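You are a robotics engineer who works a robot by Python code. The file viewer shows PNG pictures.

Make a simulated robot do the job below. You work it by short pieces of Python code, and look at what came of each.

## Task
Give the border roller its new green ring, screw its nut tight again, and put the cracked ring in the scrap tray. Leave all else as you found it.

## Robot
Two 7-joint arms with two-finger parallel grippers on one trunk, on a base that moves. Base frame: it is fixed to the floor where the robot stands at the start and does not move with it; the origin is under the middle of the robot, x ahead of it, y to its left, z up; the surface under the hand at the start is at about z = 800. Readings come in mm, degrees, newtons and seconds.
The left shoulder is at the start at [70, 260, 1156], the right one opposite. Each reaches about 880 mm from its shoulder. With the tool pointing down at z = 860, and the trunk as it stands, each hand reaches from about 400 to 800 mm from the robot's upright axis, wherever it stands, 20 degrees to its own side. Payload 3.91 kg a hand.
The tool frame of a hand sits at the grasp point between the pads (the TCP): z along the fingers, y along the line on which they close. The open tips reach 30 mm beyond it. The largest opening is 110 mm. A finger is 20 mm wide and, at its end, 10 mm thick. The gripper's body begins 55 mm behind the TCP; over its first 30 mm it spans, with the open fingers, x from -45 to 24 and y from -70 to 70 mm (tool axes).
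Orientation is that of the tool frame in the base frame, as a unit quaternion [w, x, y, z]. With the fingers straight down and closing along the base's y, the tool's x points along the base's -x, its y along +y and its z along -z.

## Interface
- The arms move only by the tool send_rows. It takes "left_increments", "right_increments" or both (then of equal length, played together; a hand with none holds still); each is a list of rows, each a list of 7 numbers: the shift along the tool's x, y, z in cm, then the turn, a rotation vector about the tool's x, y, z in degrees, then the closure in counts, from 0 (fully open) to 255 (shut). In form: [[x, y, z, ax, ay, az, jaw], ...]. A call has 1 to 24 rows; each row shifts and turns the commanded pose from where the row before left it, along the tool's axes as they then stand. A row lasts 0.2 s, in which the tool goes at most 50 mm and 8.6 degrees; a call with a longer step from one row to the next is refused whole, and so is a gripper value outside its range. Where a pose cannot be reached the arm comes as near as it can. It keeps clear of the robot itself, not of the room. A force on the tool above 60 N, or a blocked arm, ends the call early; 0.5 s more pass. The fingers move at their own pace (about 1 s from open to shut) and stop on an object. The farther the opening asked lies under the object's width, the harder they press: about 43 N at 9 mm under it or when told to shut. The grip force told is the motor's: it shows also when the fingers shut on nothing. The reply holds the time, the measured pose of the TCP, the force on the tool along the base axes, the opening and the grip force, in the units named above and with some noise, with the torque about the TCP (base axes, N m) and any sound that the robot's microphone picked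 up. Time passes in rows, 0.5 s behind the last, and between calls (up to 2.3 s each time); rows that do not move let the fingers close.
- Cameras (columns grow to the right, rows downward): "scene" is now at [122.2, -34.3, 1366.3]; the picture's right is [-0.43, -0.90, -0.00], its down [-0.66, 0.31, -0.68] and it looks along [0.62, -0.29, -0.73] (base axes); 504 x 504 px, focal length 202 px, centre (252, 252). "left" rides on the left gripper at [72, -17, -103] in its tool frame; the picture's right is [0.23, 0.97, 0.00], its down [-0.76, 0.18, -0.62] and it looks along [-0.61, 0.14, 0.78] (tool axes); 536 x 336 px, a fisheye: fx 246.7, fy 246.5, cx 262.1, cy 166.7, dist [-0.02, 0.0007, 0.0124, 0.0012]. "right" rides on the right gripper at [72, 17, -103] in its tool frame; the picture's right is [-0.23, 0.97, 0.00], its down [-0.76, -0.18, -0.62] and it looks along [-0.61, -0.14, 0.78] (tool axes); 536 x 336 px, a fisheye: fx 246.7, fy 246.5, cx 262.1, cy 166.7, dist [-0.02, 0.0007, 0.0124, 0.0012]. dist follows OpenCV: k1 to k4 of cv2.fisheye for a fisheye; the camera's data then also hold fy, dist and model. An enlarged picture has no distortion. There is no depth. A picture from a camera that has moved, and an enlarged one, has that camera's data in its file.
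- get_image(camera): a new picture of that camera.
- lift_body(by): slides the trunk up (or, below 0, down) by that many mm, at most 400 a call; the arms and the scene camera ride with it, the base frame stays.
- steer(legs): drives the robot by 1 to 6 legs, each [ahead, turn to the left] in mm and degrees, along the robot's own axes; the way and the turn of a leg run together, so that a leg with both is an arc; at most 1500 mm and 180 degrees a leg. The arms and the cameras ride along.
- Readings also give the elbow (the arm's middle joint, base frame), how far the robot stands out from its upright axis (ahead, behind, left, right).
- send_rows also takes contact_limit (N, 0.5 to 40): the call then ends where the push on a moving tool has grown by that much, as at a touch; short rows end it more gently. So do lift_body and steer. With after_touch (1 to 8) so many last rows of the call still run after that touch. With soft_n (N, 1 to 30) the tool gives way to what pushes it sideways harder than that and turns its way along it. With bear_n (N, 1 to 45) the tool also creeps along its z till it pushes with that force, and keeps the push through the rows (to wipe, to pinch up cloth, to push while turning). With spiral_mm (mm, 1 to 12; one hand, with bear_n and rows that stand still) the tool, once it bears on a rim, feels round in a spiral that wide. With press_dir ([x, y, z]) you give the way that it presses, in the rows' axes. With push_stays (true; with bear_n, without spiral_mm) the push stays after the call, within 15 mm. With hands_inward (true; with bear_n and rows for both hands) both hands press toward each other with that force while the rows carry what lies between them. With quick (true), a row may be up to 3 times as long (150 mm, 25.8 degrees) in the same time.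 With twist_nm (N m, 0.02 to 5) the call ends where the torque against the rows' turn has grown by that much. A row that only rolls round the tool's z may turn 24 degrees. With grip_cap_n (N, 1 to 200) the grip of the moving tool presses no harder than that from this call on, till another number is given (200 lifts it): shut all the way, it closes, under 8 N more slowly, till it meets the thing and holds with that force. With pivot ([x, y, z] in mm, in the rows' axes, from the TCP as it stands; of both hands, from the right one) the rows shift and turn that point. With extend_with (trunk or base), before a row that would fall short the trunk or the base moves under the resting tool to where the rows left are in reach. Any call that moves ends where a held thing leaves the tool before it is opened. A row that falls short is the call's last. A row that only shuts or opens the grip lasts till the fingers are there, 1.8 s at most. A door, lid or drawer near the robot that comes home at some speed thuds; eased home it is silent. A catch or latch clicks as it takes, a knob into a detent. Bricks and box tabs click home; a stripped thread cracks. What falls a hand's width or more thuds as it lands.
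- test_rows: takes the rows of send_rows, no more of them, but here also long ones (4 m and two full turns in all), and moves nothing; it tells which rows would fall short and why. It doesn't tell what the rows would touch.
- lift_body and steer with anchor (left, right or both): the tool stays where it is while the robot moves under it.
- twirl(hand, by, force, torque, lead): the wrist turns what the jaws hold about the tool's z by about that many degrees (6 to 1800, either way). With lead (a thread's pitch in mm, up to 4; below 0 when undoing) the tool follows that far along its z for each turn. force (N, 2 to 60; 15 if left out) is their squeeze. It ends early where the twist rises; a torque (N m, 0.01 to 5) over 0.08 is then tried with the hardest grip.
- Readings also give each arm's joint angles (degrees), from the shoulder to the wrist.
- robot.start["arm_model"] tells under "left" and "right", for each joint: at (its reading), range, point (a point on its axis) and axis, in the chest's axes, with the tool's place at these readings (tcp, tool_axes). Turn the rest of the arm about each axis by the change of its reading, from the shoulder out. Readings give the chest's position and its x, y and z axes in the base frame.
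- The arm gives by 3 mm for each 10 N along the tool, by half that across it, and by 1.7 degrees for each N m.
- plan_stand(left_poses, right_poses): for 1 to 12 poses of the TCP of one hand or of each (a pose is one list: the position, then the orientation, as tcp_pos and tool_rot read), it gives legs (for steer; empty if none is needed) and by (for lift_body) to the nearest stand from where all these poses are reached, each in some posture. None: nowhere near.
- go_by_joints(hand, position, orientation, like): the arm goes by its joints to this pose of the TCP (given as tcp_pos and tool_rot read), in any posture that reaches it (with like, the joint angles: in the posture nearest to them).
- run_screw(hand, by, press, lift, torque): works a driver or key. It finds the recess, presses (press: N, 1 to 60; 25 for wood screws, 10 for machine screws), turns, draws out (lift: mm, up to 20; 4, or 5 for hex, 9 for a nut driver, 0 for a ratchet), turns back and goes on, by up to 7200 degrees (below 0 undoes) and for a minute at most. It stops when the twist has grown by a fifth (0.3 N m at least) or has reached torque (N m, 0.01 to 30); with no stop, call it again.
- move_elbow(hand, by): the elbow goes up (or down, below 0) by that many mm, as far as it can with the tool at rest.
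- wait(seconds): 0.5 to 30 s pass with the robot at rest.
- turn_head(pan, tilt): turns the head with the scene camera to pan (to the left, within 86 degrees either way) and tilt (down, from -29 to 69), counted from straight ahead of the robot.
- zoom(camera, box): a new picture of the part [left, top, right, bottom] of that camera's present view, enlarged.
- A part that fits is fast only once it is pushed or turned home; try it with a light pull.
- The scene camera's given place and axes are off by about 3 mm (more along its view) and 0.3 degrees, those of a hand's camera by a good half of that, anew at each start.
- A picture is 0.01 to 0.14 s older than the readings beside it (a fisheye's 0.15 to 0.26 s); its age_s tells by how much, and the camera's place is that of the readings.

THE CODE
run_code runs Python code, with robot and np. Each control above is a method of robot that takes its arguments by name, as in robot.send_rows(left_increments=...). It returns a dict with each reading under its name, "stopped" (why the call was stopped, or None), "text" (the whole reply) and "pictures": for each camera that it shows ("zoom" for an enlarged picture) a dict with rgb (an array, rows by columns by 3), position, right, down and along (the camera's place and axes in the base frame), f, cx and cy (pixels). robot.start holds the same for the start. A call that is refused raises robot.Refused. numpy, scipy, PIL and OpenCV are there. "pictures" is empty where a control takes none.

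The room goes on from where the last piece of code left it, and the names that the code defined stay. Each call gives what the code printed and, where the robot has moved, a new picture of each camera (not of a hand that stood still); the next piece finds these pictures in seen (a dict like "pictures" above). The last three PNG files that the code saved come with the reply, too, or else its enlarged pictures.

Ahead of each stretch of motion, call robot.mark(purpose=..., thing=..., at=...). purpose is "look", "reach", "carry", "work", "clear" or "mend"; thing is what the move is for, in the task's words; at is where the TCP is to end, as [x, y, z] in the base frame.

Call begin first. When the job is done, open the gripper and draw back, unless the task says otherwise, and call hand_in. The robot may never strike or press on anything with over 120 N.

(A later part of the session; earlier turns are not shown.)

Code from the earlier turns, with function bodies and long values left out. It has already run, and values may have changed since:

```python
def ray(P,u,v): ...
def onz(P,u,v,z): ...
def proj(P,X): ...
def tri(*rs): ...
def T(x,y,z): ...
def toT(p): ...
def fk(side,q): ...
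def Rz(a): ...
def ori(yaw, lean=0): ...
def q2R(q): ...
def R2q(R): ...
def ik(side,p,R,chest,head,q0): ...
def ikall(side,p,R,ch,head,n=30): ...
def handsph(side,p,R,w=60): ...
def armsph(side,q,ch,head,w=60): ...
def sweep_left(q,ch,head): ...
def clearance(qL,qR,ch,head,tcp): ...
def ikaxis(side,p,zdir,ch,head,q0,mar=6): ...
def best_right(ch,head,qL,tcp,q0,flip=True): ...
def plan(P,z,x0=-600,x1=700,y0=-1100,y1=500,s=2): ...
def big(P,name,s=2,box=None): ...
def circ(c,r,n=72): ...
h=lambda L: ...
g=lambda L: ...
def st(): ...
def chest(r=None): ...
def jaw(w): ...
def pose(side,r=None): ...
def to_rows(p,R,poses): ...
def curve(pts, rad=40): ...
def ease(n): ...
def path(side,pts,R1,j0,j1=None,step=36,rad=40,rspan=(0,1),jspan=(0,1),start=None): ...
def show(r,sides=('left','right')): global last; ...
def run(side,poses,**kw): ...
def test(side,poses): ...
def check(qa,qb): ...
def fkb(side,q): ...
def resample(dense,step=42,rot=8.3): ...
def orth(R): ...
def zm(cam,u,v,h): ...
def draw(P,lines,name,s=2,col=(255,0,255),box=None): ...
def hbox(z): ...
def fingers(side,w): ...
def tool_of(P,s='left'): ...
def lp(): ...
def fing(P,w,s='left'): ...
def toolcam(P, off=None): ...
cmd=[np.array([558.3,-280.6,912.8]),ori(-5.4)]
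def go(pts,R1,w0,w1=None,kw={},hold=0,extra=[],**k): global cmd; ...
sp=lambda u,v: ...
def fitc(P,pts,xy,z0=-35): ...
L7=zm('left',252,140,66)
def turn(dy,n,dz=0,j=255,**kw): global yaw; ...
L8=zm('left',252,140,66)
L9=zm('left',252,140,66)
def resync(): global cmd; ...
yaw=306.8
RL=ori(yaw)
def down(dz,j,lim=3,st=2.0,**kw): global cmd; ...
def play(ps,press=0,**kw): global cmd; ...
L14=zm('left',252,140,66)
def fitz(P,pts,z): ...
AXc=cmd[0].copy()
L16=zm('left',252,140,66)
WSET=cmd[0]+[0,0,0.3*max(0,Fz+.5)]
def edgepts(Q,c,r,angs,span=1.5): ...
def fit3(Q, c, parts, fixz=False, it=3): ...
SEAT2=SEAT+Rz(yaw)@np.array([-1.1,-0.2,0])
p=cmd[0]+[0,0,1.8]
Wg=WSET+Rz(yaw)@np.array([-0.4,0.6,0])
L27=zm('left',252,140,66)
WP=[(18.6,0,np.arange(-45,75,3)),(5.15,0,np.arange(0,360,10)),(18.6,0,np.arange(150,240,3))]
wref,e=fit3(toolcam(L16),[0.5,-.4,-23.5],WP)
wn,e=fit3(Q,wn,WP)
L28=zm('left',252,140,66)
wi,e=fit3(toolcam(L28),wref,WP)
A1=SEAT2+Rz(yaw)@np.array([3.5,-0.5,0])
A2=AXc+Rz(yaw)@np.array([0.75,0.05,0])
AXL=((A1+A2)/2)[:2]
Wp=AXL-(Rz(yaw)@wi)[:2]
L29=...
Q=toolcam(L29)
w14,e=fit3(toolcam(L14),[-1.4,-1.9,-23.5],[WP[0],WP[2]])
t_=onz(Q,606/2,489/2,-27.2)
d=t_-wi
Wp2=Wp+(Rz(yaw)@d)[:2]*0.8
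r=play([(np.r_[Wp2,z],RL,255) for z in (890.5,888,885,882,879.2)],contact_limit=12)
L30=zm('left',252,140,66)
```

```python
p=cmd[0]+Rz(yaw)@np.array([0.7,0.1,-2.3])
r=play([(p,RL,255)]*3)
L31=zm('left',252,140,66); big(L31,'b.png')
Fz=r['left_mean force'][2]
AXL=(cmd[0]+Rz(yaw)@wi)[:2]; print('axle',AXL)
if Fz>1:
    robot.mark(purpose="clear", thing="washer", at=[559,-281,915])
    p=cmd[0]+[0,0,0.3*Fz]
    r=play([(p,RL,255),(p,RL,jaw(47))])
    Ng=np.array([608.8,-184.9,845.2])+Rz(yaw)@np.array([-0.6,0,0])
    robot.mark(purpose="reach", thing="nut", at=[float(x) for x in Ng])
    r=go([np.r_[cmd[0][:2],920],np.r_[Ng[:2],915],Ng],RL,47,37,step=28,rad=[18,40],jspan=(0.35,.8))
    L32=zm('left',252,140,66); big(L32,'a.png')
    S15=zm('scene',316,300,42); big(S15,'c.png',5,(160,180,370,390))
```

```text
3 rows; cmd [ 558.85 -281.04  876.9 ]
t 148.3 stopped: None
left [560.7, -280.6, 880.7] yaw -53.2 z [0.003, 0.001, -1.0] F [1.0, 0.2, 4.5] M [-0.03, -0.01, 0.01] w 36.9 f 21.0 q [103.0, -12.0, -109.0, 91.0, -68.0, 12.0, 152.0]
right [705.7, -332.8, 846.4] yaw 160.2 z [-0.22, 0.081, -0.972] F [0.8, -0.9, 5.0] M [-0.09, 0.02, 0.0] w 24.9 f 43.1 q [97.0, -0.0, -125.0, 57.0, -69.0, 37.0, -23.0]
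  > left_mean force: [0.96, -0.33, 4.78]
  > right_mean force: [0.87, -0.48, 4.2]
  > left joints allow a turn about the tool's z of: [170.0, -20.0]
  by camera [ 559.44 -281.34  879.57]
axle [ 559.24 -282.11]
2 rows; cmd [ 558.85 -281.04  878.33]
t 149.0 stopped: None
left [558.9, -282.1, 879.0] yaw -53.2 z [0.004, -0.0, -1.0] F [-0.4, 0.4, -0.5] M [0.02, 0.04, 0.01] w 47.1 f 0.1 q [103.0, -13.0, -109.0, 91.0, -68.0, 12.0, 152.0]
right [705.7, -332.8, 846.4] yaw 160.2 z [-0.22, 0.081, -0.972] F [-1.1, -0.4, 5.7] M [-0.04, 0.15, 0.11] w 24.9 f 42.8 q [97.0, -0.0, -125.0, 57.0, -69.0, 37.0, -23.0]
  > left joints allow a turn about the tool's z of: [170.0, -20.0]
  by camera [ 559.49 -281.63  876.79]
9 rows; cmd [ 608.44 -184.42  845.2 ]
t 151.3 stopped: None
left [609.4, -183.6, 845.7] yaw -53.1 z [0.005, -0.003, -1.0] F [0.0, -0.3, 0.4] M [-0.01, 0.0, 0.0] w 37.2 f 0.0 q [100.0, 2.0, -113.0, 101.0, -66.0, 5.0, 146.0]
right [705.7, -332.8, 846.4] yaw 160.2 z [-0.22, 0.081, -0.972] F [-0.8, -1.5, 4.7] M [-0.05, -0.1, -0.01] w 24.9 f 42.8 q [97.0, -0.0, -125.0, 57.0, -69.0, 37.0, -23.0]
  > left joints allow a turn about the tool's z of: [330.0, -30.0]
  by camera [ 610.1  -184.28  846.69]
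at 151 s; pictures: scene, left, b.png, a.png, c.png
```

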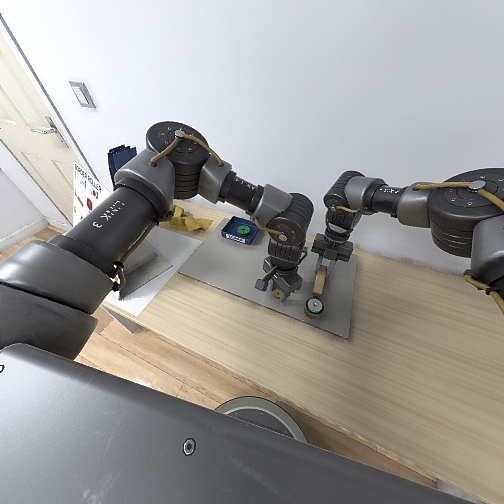

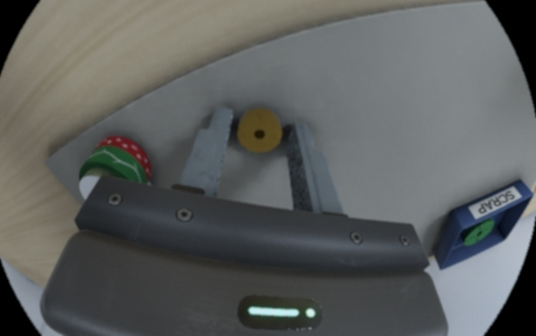

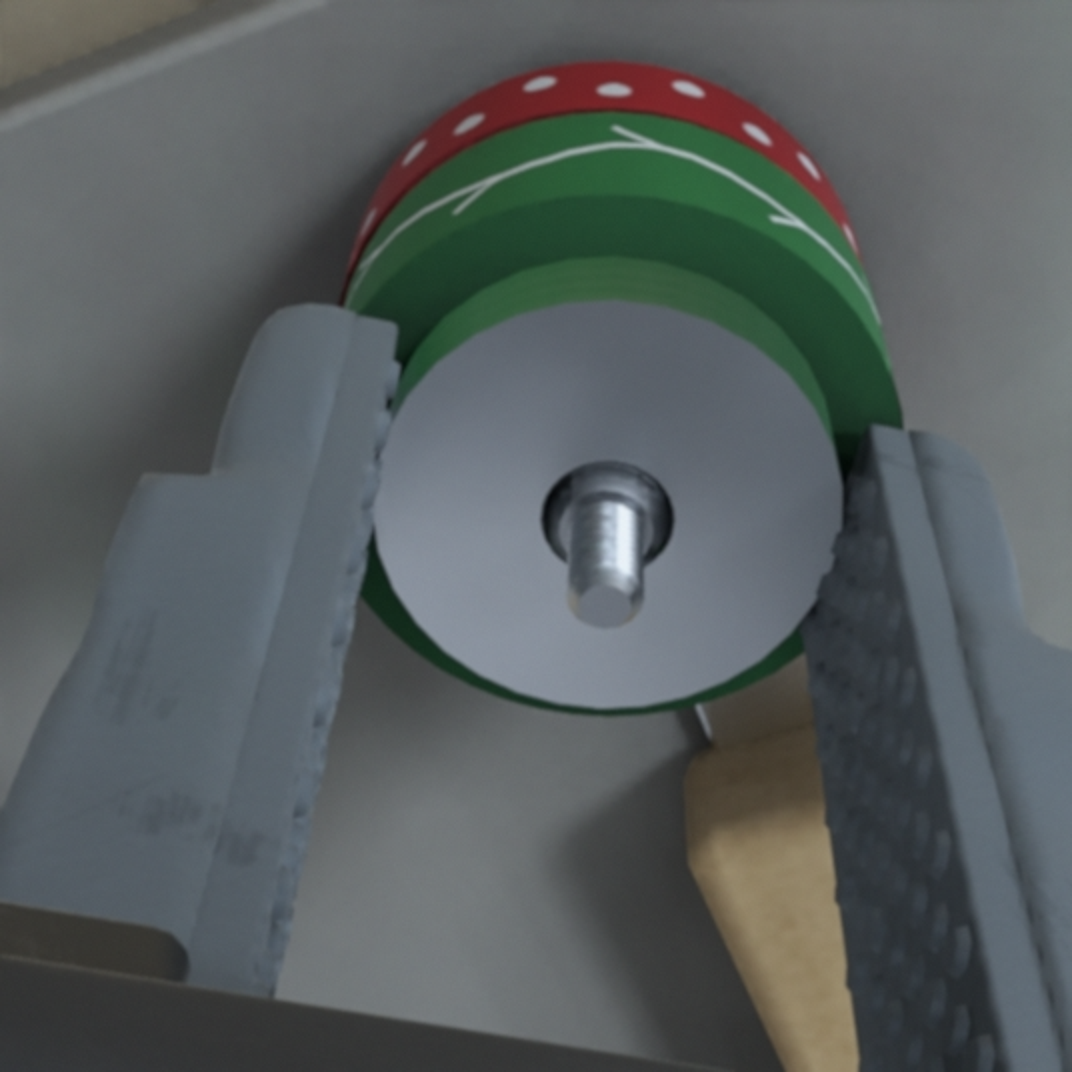

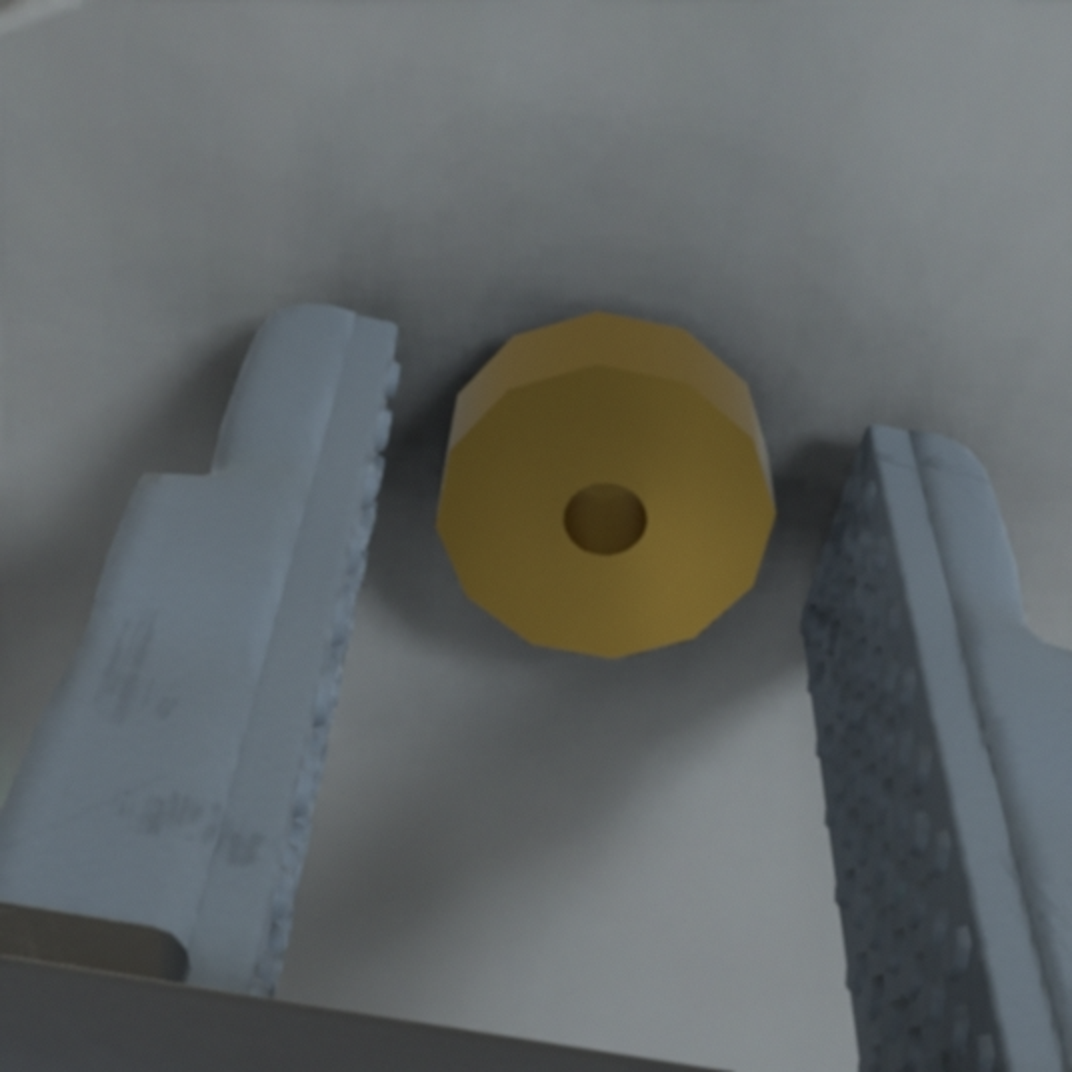

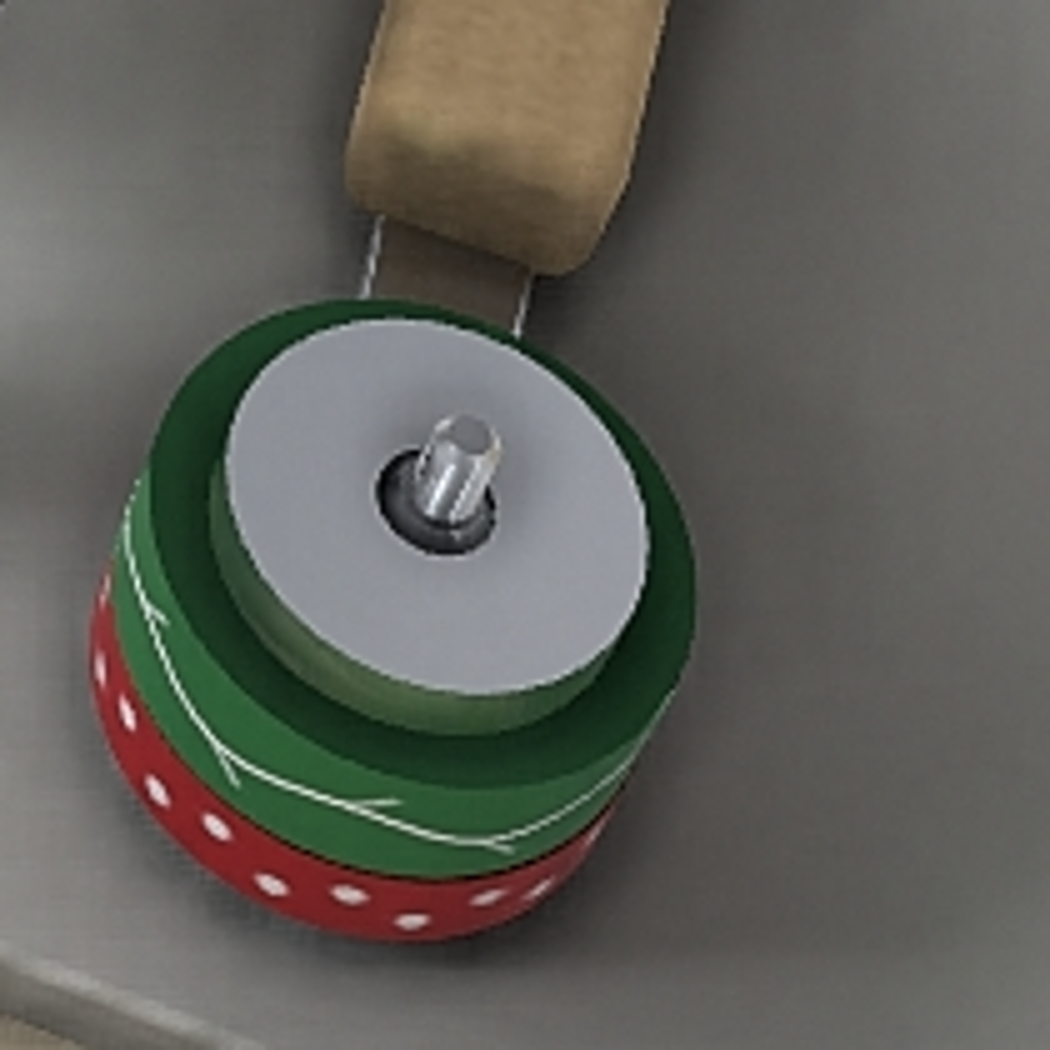

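```python
Q=toolcam(L32)
axis0=onz(Q,612/2,531/2,-20.5)+[0.7,0,0]; n_=onz(Q,605.5/2,519/2,-21.0); d=n_-axis0; d[2]=0; print(axis0,n_,d)
p=cmd[0]+Rz(yaw)@d
r=play([(p,RL,jaw(32)),(p,RL,255)])
L33=zm('left',252,140,66); Q=toolcam(L33)
NP=[(3.2,0,np.arange(0,360,10))]
ni,e=fit3(Q,np.r_[axis0[:2],-21.0],NP,fixz=True); print('nut in hand',ni,e)
draw(Q,[circ(ni,3.2)],'b.png')
Np=AXL-(Rz(yaw)@ni)[:2]
robot.mark(purpose="carry", thing="nut", at=[float(Np[0]),float(Np[1]),894.5])
if abs(r['left_grip_width']-25.5)<1:
    r=go([np.r_[cmd[0][:2],922],np.r_[Np,926],np.r_[Np,903]],RL,0,step=28,rad=[40,16])
    L34=zm('left',252,140,66); big(L34,'a.png')
    S16=zm('scene',316,300,42); big(S16,'c.png',5,(160,180,370,390))
```

```text
[  0.35  -0.3  -20.5 ] [ -0.99  -0.96 -21.  ] [-1.34 -0.66  0.  ]
2 rows; cmd [ 607.11 -183.75  845.2 ]
t 152.4 stopped: None
left [608.4, -186.0, 846.4] yaw -53.2 z [0.003, 0.001, -1.0] F [-0.4, 0.5, 0.0] M [0.03, 0.01, 0.02] w 25.4 f 16.3 q [100.0, 2.0, -113.0, 101.0, -66.0, 6.0, 146.0]
right [705.7, -332.9, 846.4] yaw 160.1 z [-0.221, 0.083, -0.972] F [-0.8, -0.2, 5.4] M [-0.12, 0.0, 0.06] w 24.9 f 43.1 q [97.0, -0.0, -125.0, 57.0, -69.0, 37.0, -23.0]
  > left joints allow a turn about the tool's z of: [330.0, -30.0]
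  by camera [ 607.43 -183.6   844.8 ]
nut in hand [  0.21  -0.45 -21.  ] 0.021
9 rows; cmd [ 559.47 -281.67  903.  ]
t 154.6 stopped: None
left [557.2, -282.2, 903.4] yaw -53.2 z [0.003, 0.001, -1.0] F [-0.4, 0.7, -0.8] M [-0.02, 0.02, -0.02] w 25.2 f 20.8 q [106.0, -12.0, -107.0, 92.0, -69.0, 14.0, 153.0]
right [705.7, -332.8, 846.4] yaw 160.2 z [-0.222, 0.081, -0.972] F [-0.3, -0.1, 4.6] M [-0.06, -0.04, 0.05] w 24.9 f 43.5 q [97.0, -0.0, -125.0, 57.0, -69.0, 37.0, -23.0]
  > left joints allow a turn about the tool's z of: [170.0, -20.0]
  by camera [ 559.83 -282.89  902.28]
at 155 s; pictures: scene, left, b.png, a.png, c.png
```

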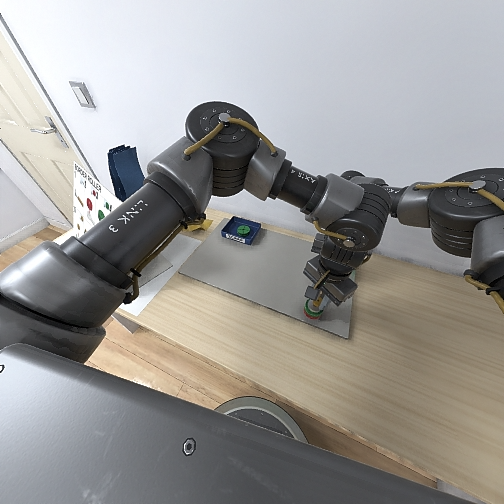

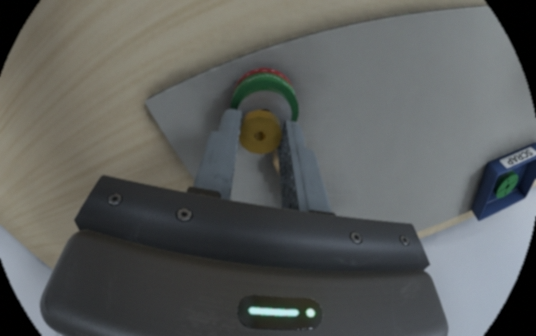

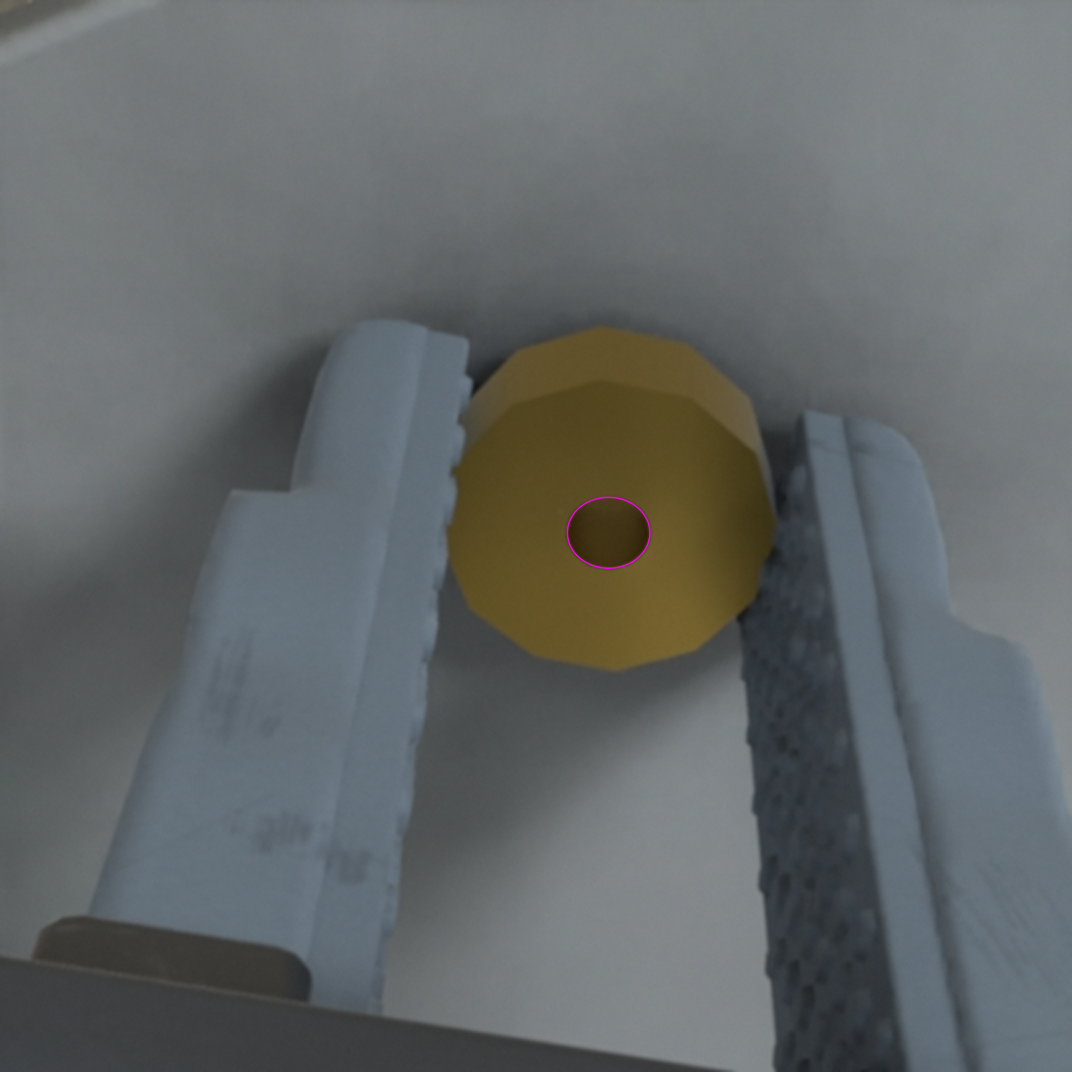

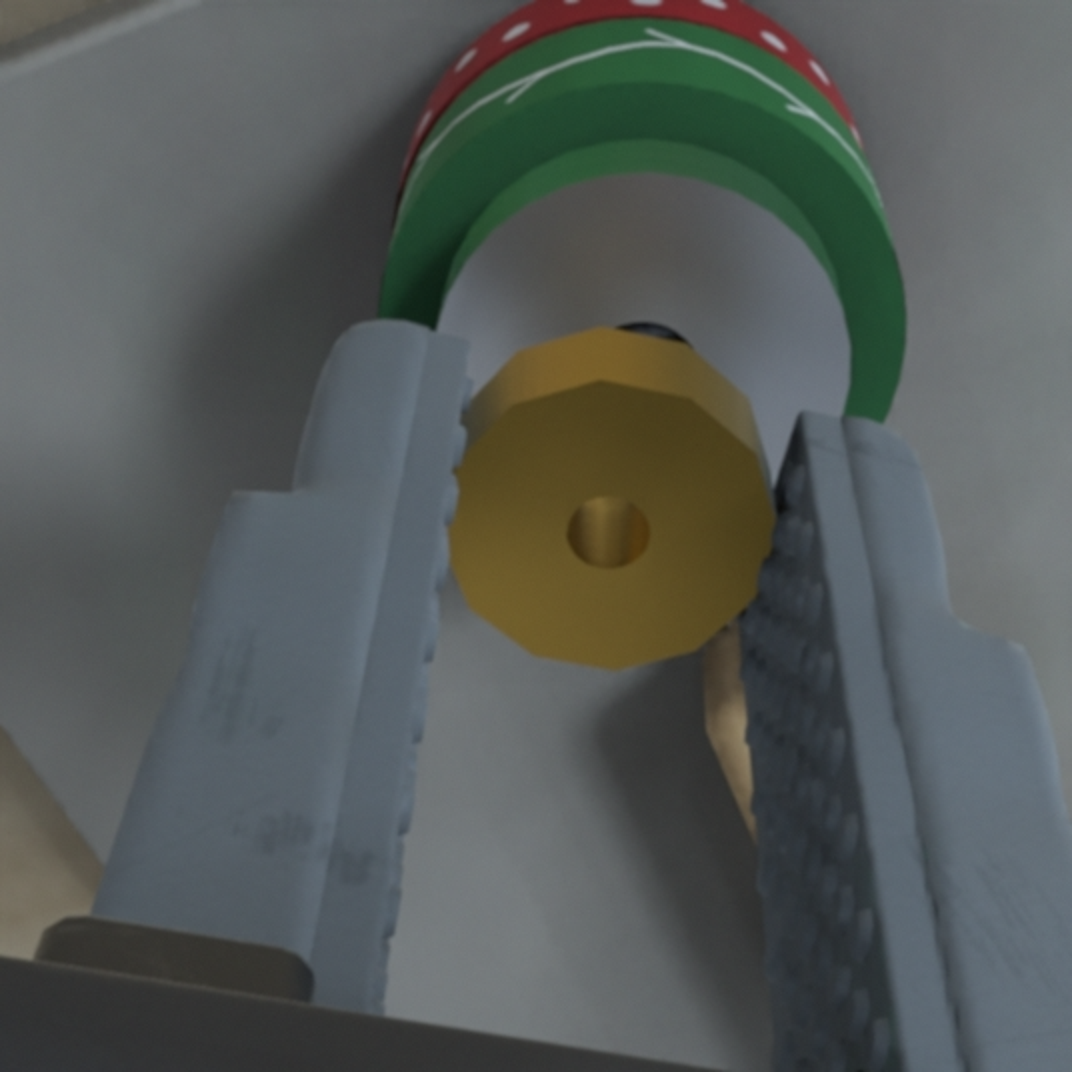

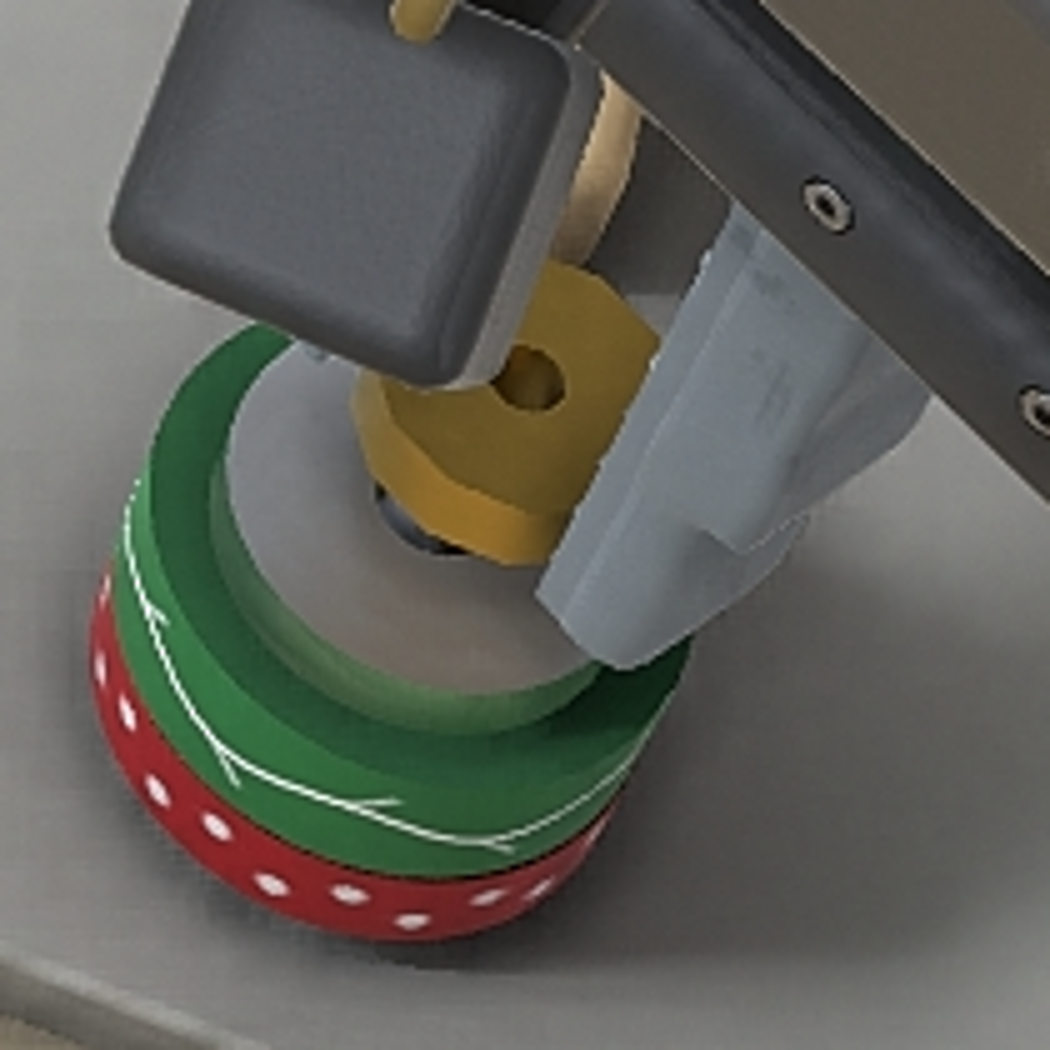

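```python
WT=[(18.6,0,np.r_[np.arange(120,262,3)])]
def washer_in_hand(P,c0):
    Q=toolcam(P); c,e=fit3(Q,c0,WT,fixz=True); c,e=fit3(Q,c,WT,fixz=True); return c,e
for nm,P,hole,zn,lift in (('seated',L7,(612,531),-20.5,0),('half turn',L8,(612,530),-20.5,0.5),('3 turns',L9,(615,530),-21,3)):
    n_=onz(toolcam(P),hole[0]/2,hole[1]/2,zn); c,e=washer_in_hand(P,np.r_[n_[:2],zn-13-lift]); print(nm,c-n_,e)
tipS=onz(S15,160+465/5,180+436/5,866.5)
for lift in (11,12,13,14,15):
    c,e=washer_in_hand(L34,[0.5+.45*(lift-13),2.9,-21-13-lift])
    s=tipS-onz(S15,160+528/5,180+379/5,868.5+lift)
    print(lift,'hand cam',(c-ni)[:2],e,'scene',(Rz(-yaw)@s)[:2])
c,e=washer_in_hand(L34,[0.5,2.9,-47]); draw(toolcam(L34),[circ(c,18.6),circ(c,5.15)],'a.png')
```

```text
seated [ -0.22  -0.04 -13.  ] 0.031
half turn [ -0.18   0.11 -13.5 ] 0.037
3 turns [ -0.19   0.12 -16.  ] 0.024
11 hand cam [-1.28  2.56] 0.094 scene [-1.06  2.53]
12 hand cam [-0.94  2.66] 0.068 scene [-0.44  2.8 ]
13 hand cam [-0.6   2.76] 0.041 scene [0.18 3.07]
14 hand cam [-0.25  2.87] 0.028 scene [0.79 3.34]
15 hand cam [0.08 2.97] 0.025 scene [1.41 3.61]
at 155 s; pictures: a.png
```

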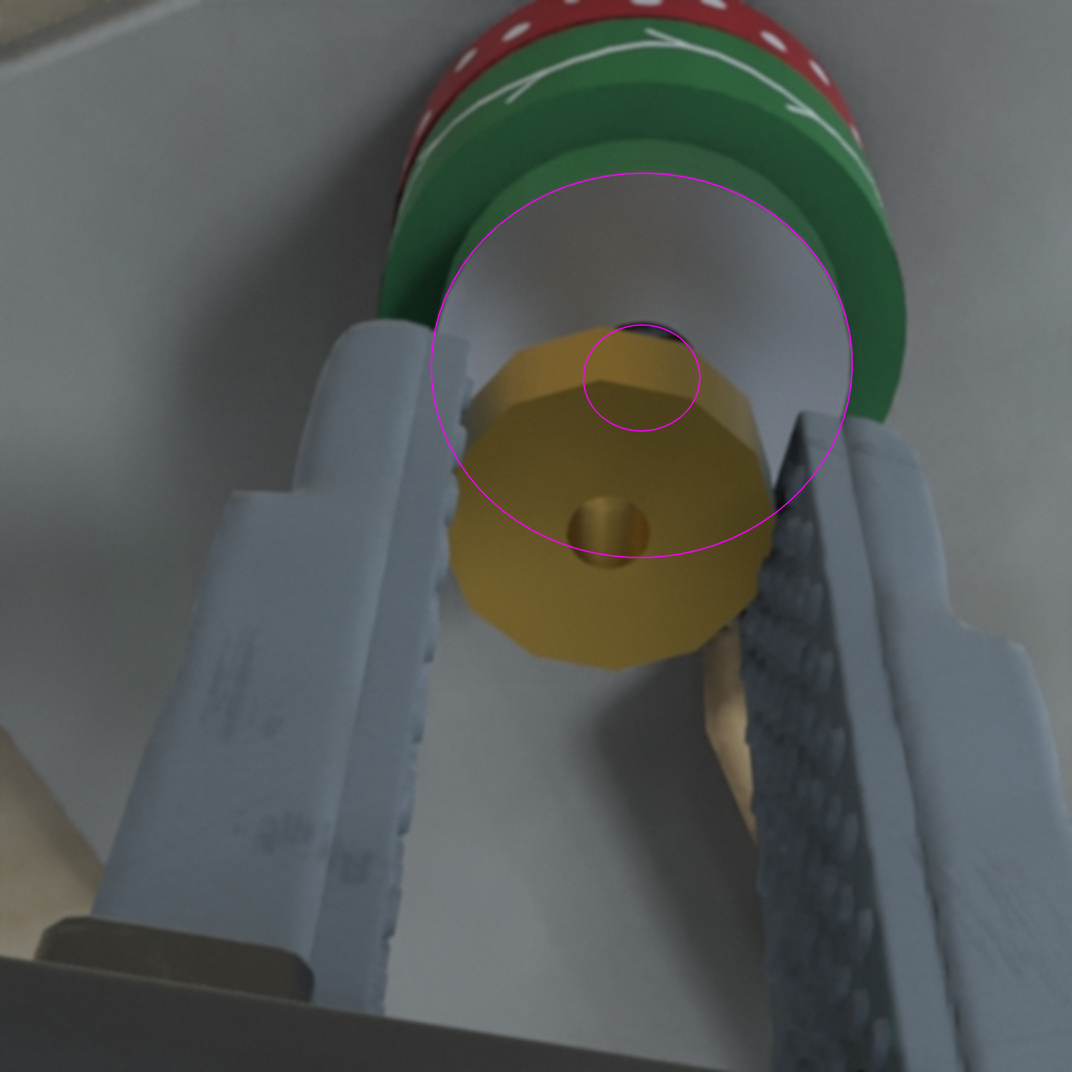

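```python
p=cmd[0]+Rz(yaw)@np.array([-0.3,2.7,-1.0])
robot.mark(purpose="carry", thing="nut", at=[float(p[0]),float(p[1]),894.5])
r=play([(p,RL,255)])
L35=zm('left',252,140,66)
c,e=washer_in_hand(L35,[0,-.4,-46]); d=c-ni+[0.2,-0.1,0]; d[2]=0; print('left over',d,e)
if e<0.1 and np.linalg.norm(d)<1.6:
    p=cmd[0]+Rz(yaw)@d*0.85
    r=play([(np.r_[p[:2],z],RL,255) for z in (901.5,900,898.5,897,895.5,894)],contact_limit=9)
L36=zm('left',252,140,66); big(L36,'a.png')
S17=zm('scene',316,300,42); big(S17,'c.png',5,(160,180,370,390))
```

```text
1 rows; cmd [ 561.46 -279.82  902.  ]
t 155.3 stopped: None
left [560.8, -281.6, 904.1] yaw -53.2 z [0.002, -0.001, -1.0] F [0.4, -0.7, -0.6] M [0.03, 0.01, 0.02] w 25.2 f 20.3 q [106.0, -12.0, -107.0, 92.0, -69.0, 14.0, 153.0]
right [705.7, -332.9, 846.4] yaw 160.1 z [-0.221, 0.083, -0.972] F [0.5, 0.8, 4.5] M [-0.07, 0.0, 0.08] w 24.9 f 42.5 q [97.0, -0.0, -125.0, 57.0, -69.0, 37.0, -23.0]
  > left joints allow a turn about the tool's z of: [180.0, -20.0]
  by camera [ 560.83 -280.89  901.68]
left over [ 0.51 -0.35  0.  ] 0.026
6 rows; cmd [ 561.48 -280.34  894.  ]
t 156.8 stopped: None
left [561.1, -281.9, 895.6] yaw -53.2 z [0.001, 0.002, -1.0] F [-2.0, 0.2, 1.2] M [0.0, 0.0, -0.05] w 25.2 f 21.1 q [105.0, -12.0, -108.0, 92.0, -69.0, 14.0, 152.0]
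right [705.7, -332.7, 846.4] yaw 159.8 z [-0.219, 0.085, -0.972] F [-0.2, 1.2, 4.2] M [-0.13, 0.0, -0.11] w 24.9 f 42.7 q [97.0, -0.0, -124.0, 57.0, -69.0, 37.0, -23.0]
  > left joints allow a turn about the tool's z of: [180.0, -20.0]
  by camera [ 560.21 -281.12  894.53]
at 157 s; pictures: scene, left, a.png, c.png
```

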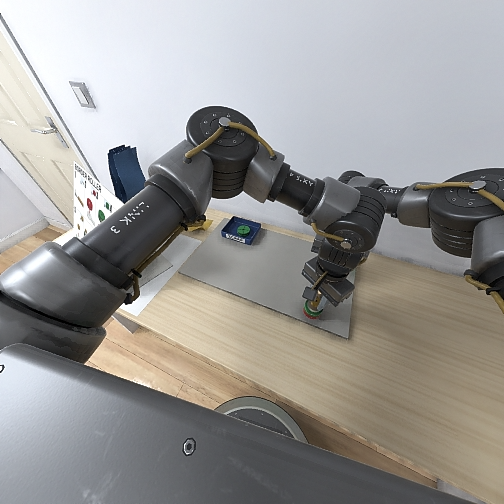

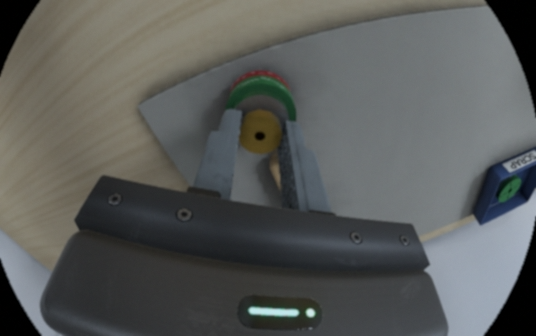

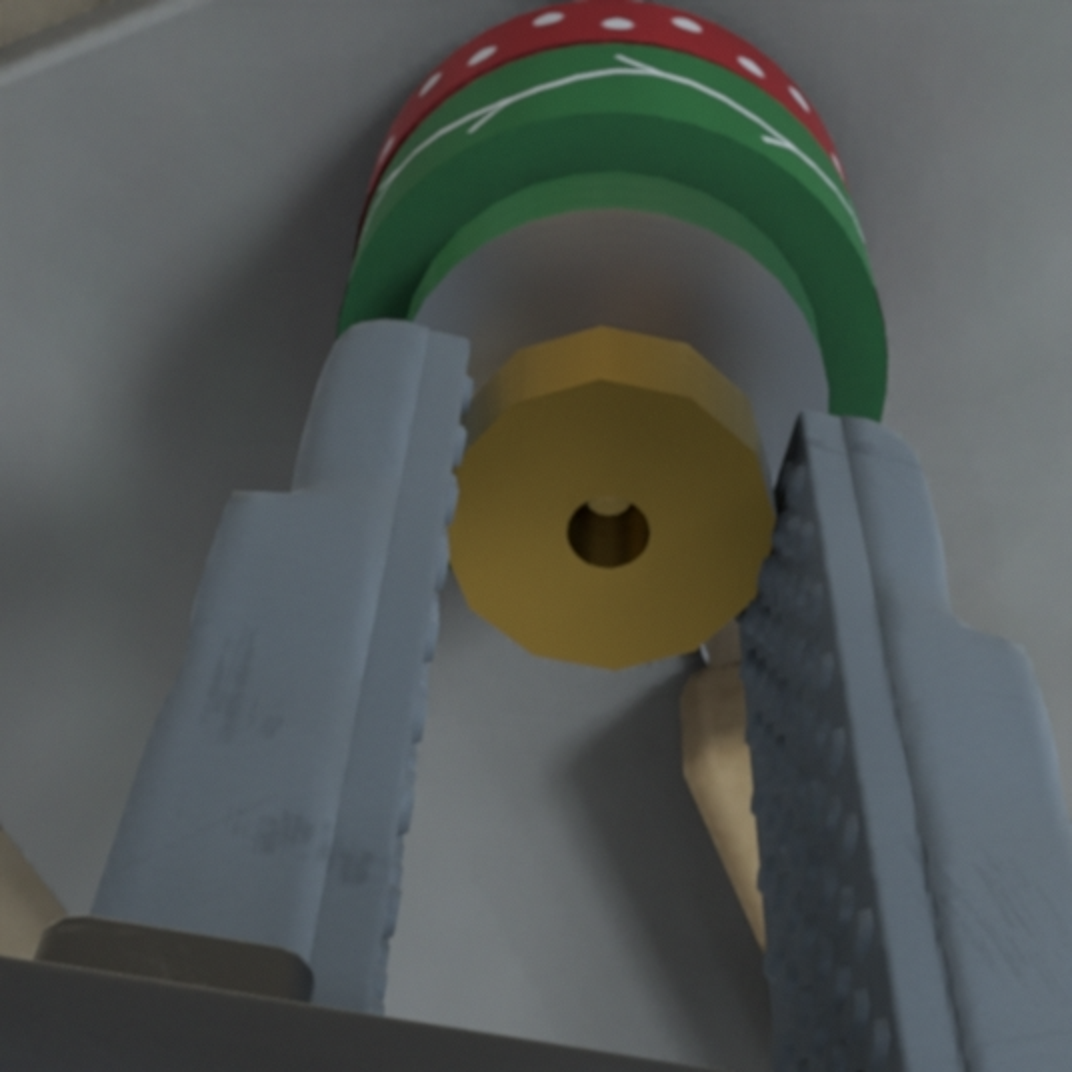

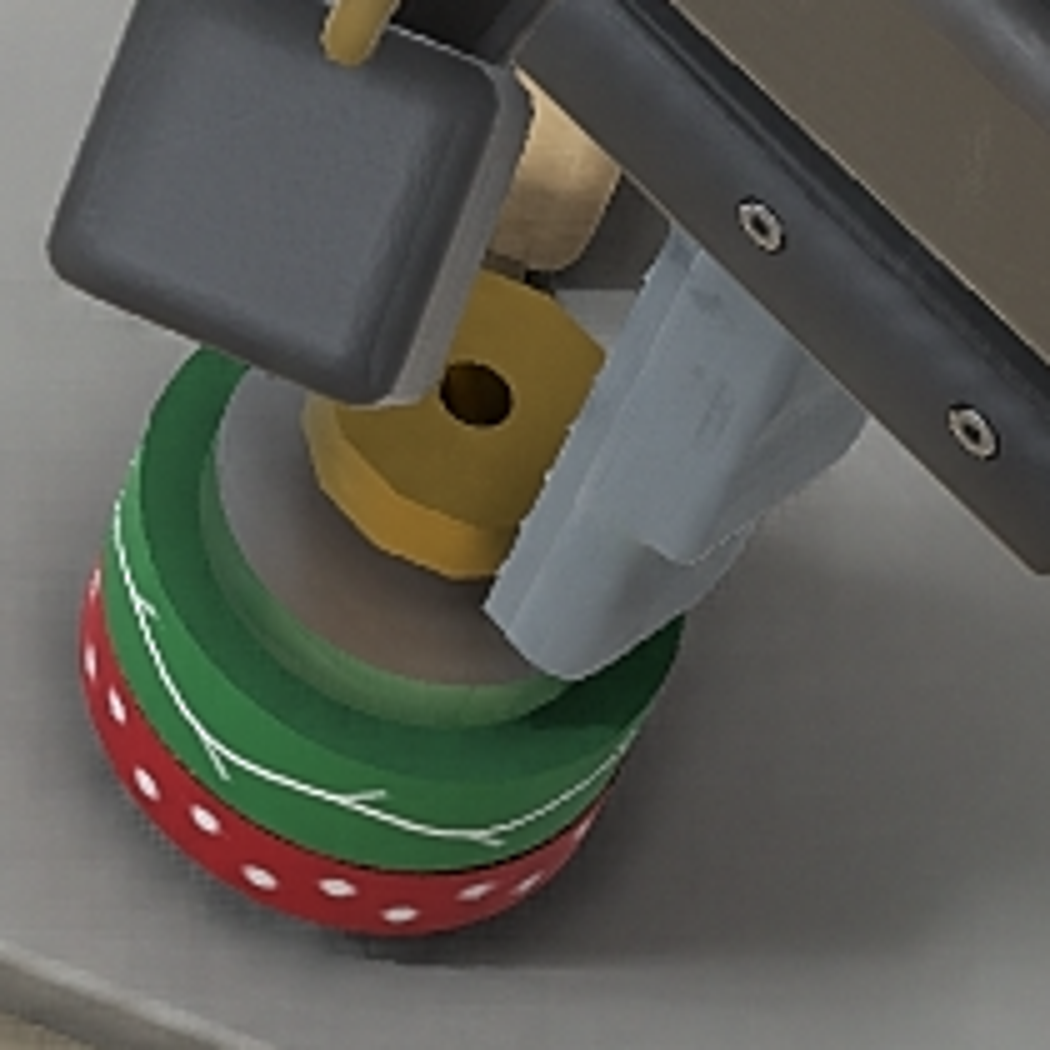

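```python
robot.mark(purpose="work", thing="nut", at=[560.5,-281.5,893])
for ang in (300,240,180,150):
    n=int(np.ceil(ang/20)); p0_=cmd[0].copy()
    ps=[(p0_+np.array([-0.6,-0.7,0])*min(1,(i+1)/3),ori(yaw-ang*(i+1)/n),255) for i in range(n)]
    ps=[(p0_+np.array([-0.6,-0.7,-0.6]),ori(yaw-7),255)]+[(p0_+np.array([-0.6,-0.7,-0.6]),ori(yaw-7-(ang-7)*(i+1)/n),255) for i in range(n)]
    t=robot.test_rows(left_increments=to_rows(*cmd,ps))['text']; print(ang,t)
    if 'every row' in t: break
r=play(ps,bear_n=4,twist_nm=0.2)
if r and not r['stopped']: yaw-=ang
L37=zm('left',252,140,66); big(L37,'a.png')
S18=zm('scene',316,300,42); big(S18,'c.png',5,(160,180,370,390))
```

```text
300 every row is in reach
16 rows; cmd [ 560.88 -281.04  893.4 ]
t 160.5 stopped: None
left [560.4, -281.4, 894.9] yaw 6.7 z [0.002, 0.002, -1.0] F [-1.8, -0.7, 4.2] M [0.02, 0.02, 0.04] w 25.2 f 20.8 q [123.0, -22.0, -134.0, 96.0, -31.0, 25.0, -133.0]
right [705.7, -332.7, 846.4] yaw 159.9 z [-0.219, 0.085, -0.972] F [0.8, 0.1, 4.0] M [-0.07, -0.06, -0.07] w 24.9 f 43.0 q [97.0, -0.0, -125.0, 57.0, -69.0, 37.0, -23.0]
  > left joints allow a turn about the tool's z of: [0.0, -320.0]
  by camera [ 559.76 -282.79  894.21]
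at 160 s; pictures: scene, left, a.png, c.png
```

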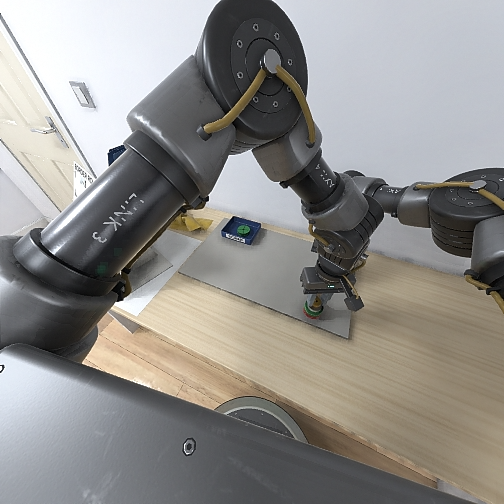

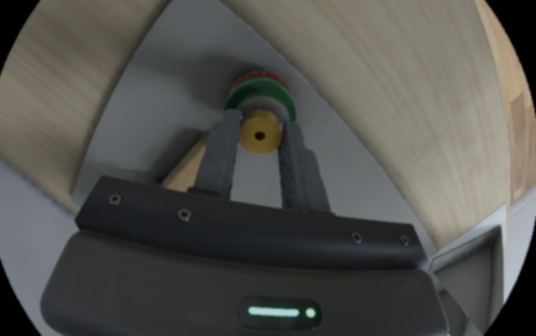

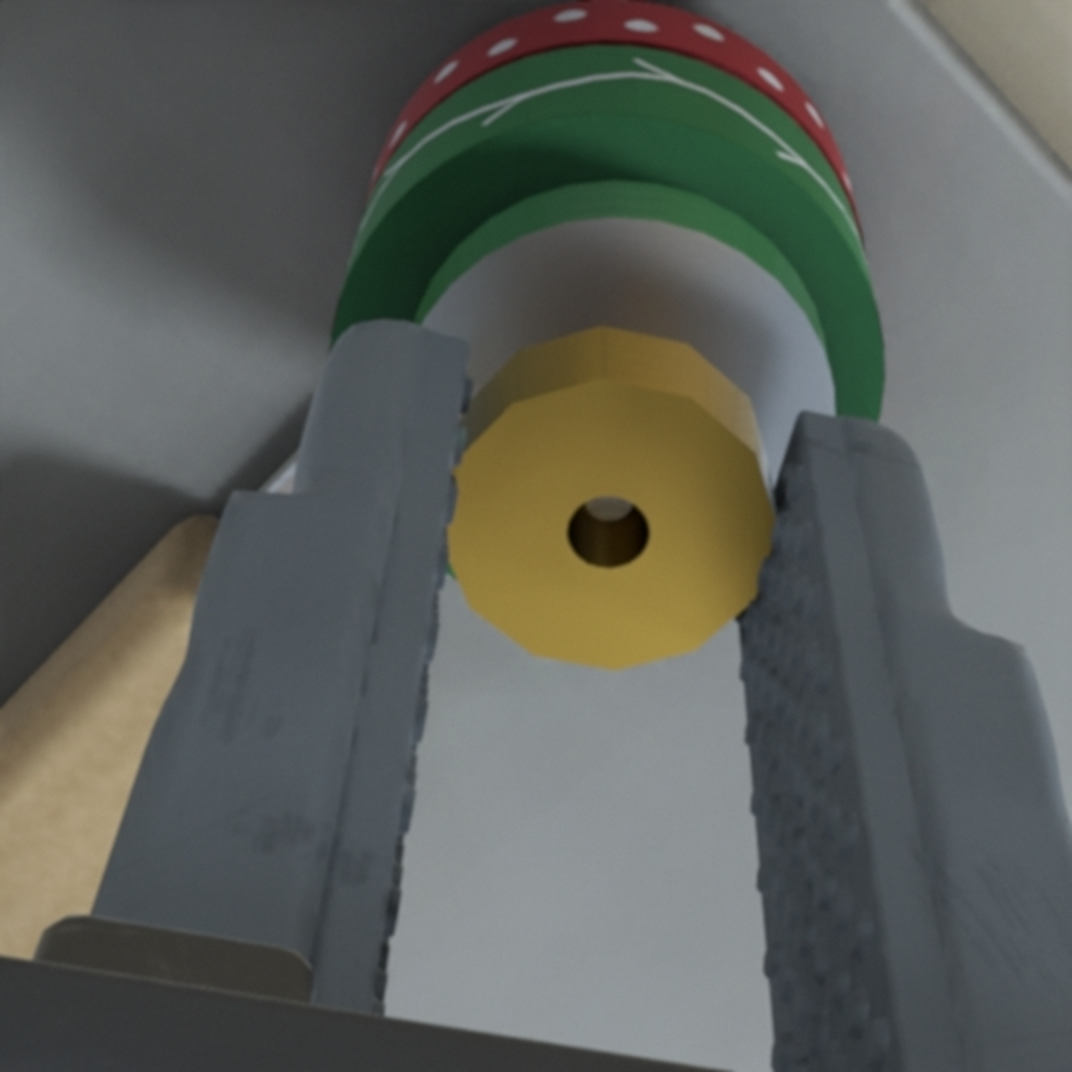

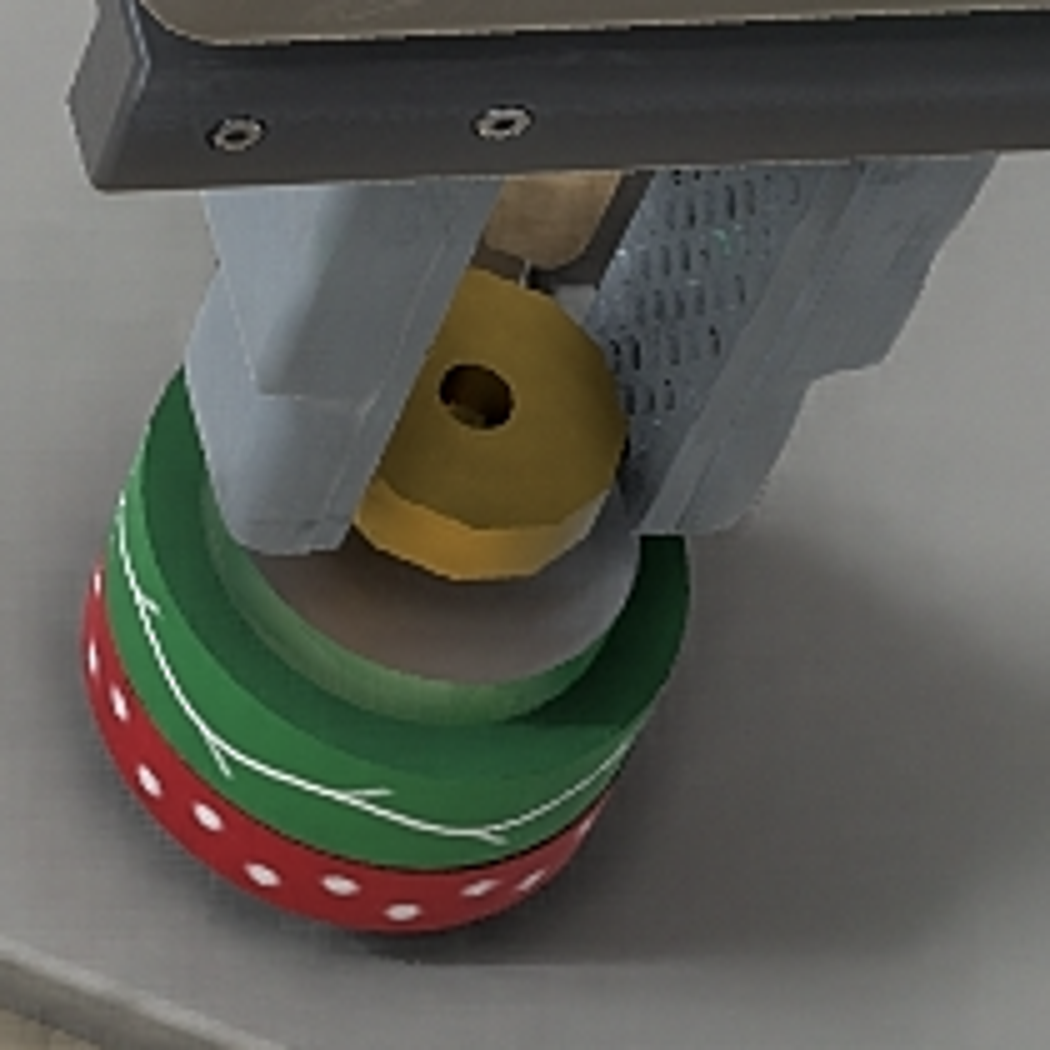

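```python
robot.mark(purpose="work", thing="nut", at=[560.5,-281.5,890.5])
def stroke(back,fwd,tw=0.15,per=22):
    global yaw
    nb=int(np.ceil(back/23.5)); nf=int(np.ceil(fwd/per)); jo=jaw(35)
    if back:
        r=robot.send_rows(left_increments=[[0,0,0,0,0,0,jo]]+[[0,0,0,0,0,-back/nb,jo]]*nb+[[0,0,0,0,0,0,jo],[0,0,0,0,0,0,255]])
        show(r,('left',)); yaw+=back
        if r['stopped'] or abs(r['left_grip_width']-25.5)>1.2: return False
    r=robot.send_rows(left_increments=[[0,0,fwd/360/nf/10,0,0,fwd/nf,255]]*nf,twist_nm=tw); show(r); yaw-=fwd
    return not r['stopped'] and np.linalg.norm(r['left_ft_force'])<12
ok=stroke(270,240)
if ok: ok=stroke(240,240)
L38=zm('left',252,140,66); big(L38,'a.png')
```

```text
t 165.4 stopped: None
left [560.0, -280.4, 893.0] yaw -82.9 z [0.006, 0.0, -1.0] F [1.0, 0.5, -0.4] M [0.0, -0.03, 0.01] w 25.6 f 16.9 q [104.0, -12.0, -107.0, 91.0, -70.0, 13.0, 122.0]
  > left_mean force: [0.0, -0.24, -0.16]
  > right_mean force: [-0.12, 0.31, 5.2]
  > left joints allow a turn about the tool's z of: [180.0, -50.0]
t 168.0 stopped: None
left [560.0, -281.5, 893.0] yaw 36.8 z [-0.004, 0.001, -1.0] F [-2.4, -0.9, -0.7] M [0.0, 0.02, 0.01] w 25.6 f 16.6 q [113.0, -15.0, -120.0, 94.0, -53.0, 20.0, -112.0]
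right [705.8, -332.7, 846.4] yaw 160.0 z [-0.22, 0.081, -0.972] F [1.4, 1.1, 3.8] M [-0.1, 0.06, -0.05] w 24.9 f 43.0 q [97.0, -0.0, -125.0, 57.0, -69.0, 37.0, -23.0]
  > left joints allow a turn about the tool's z of: [60.0, -290.0]
t 172.5 stopped: None
left [559.5, -281.6, 892.9] yaw -83.0 z [0.001, 0.001, -1.0] F [0.7, -0.5, 0.1] M [-0.01, -0.16, -0.01] w 25.4 f 16.6 q [104.0, -12.0, -107.0, 91.0, -69.0, 13.0, 122.0]
  > left_mean force: [0.39, -0.05, 0.1]
  > right_mean force: [-0.37, 0.14, 5.06]
  > left joints allow a turn about the tool's z of: [180.0, -50.0]
t 175.1 stopped: None
left [560.1, -282.2, 891.9] yaw 36.5 z [-0.002, -0.001, -1.0] F [0.9, -0.9, 3.6] M [0.03, 0.01, 0.05] w 25.5 f 20.4 q [113.0, -16.0, -120.0, 94.0, -52.0, 20.0, -112.0]
right [705.7, -332.8, 846.3] yaw 160.2 z [-0.22, 0.081, -0.972] F [-0.3, 0.6, 5.4] M [-0.11, -0.09, -0.02] w 24.9 f 43.3 q [97.0, -0.0, -125.0, 57.0, -69.0, 37.0, -23.0]
  > left joints allow a turn about the tool's z of: [60.0, -290.0]
at 175 s; pictures: scene, left, a.png
```

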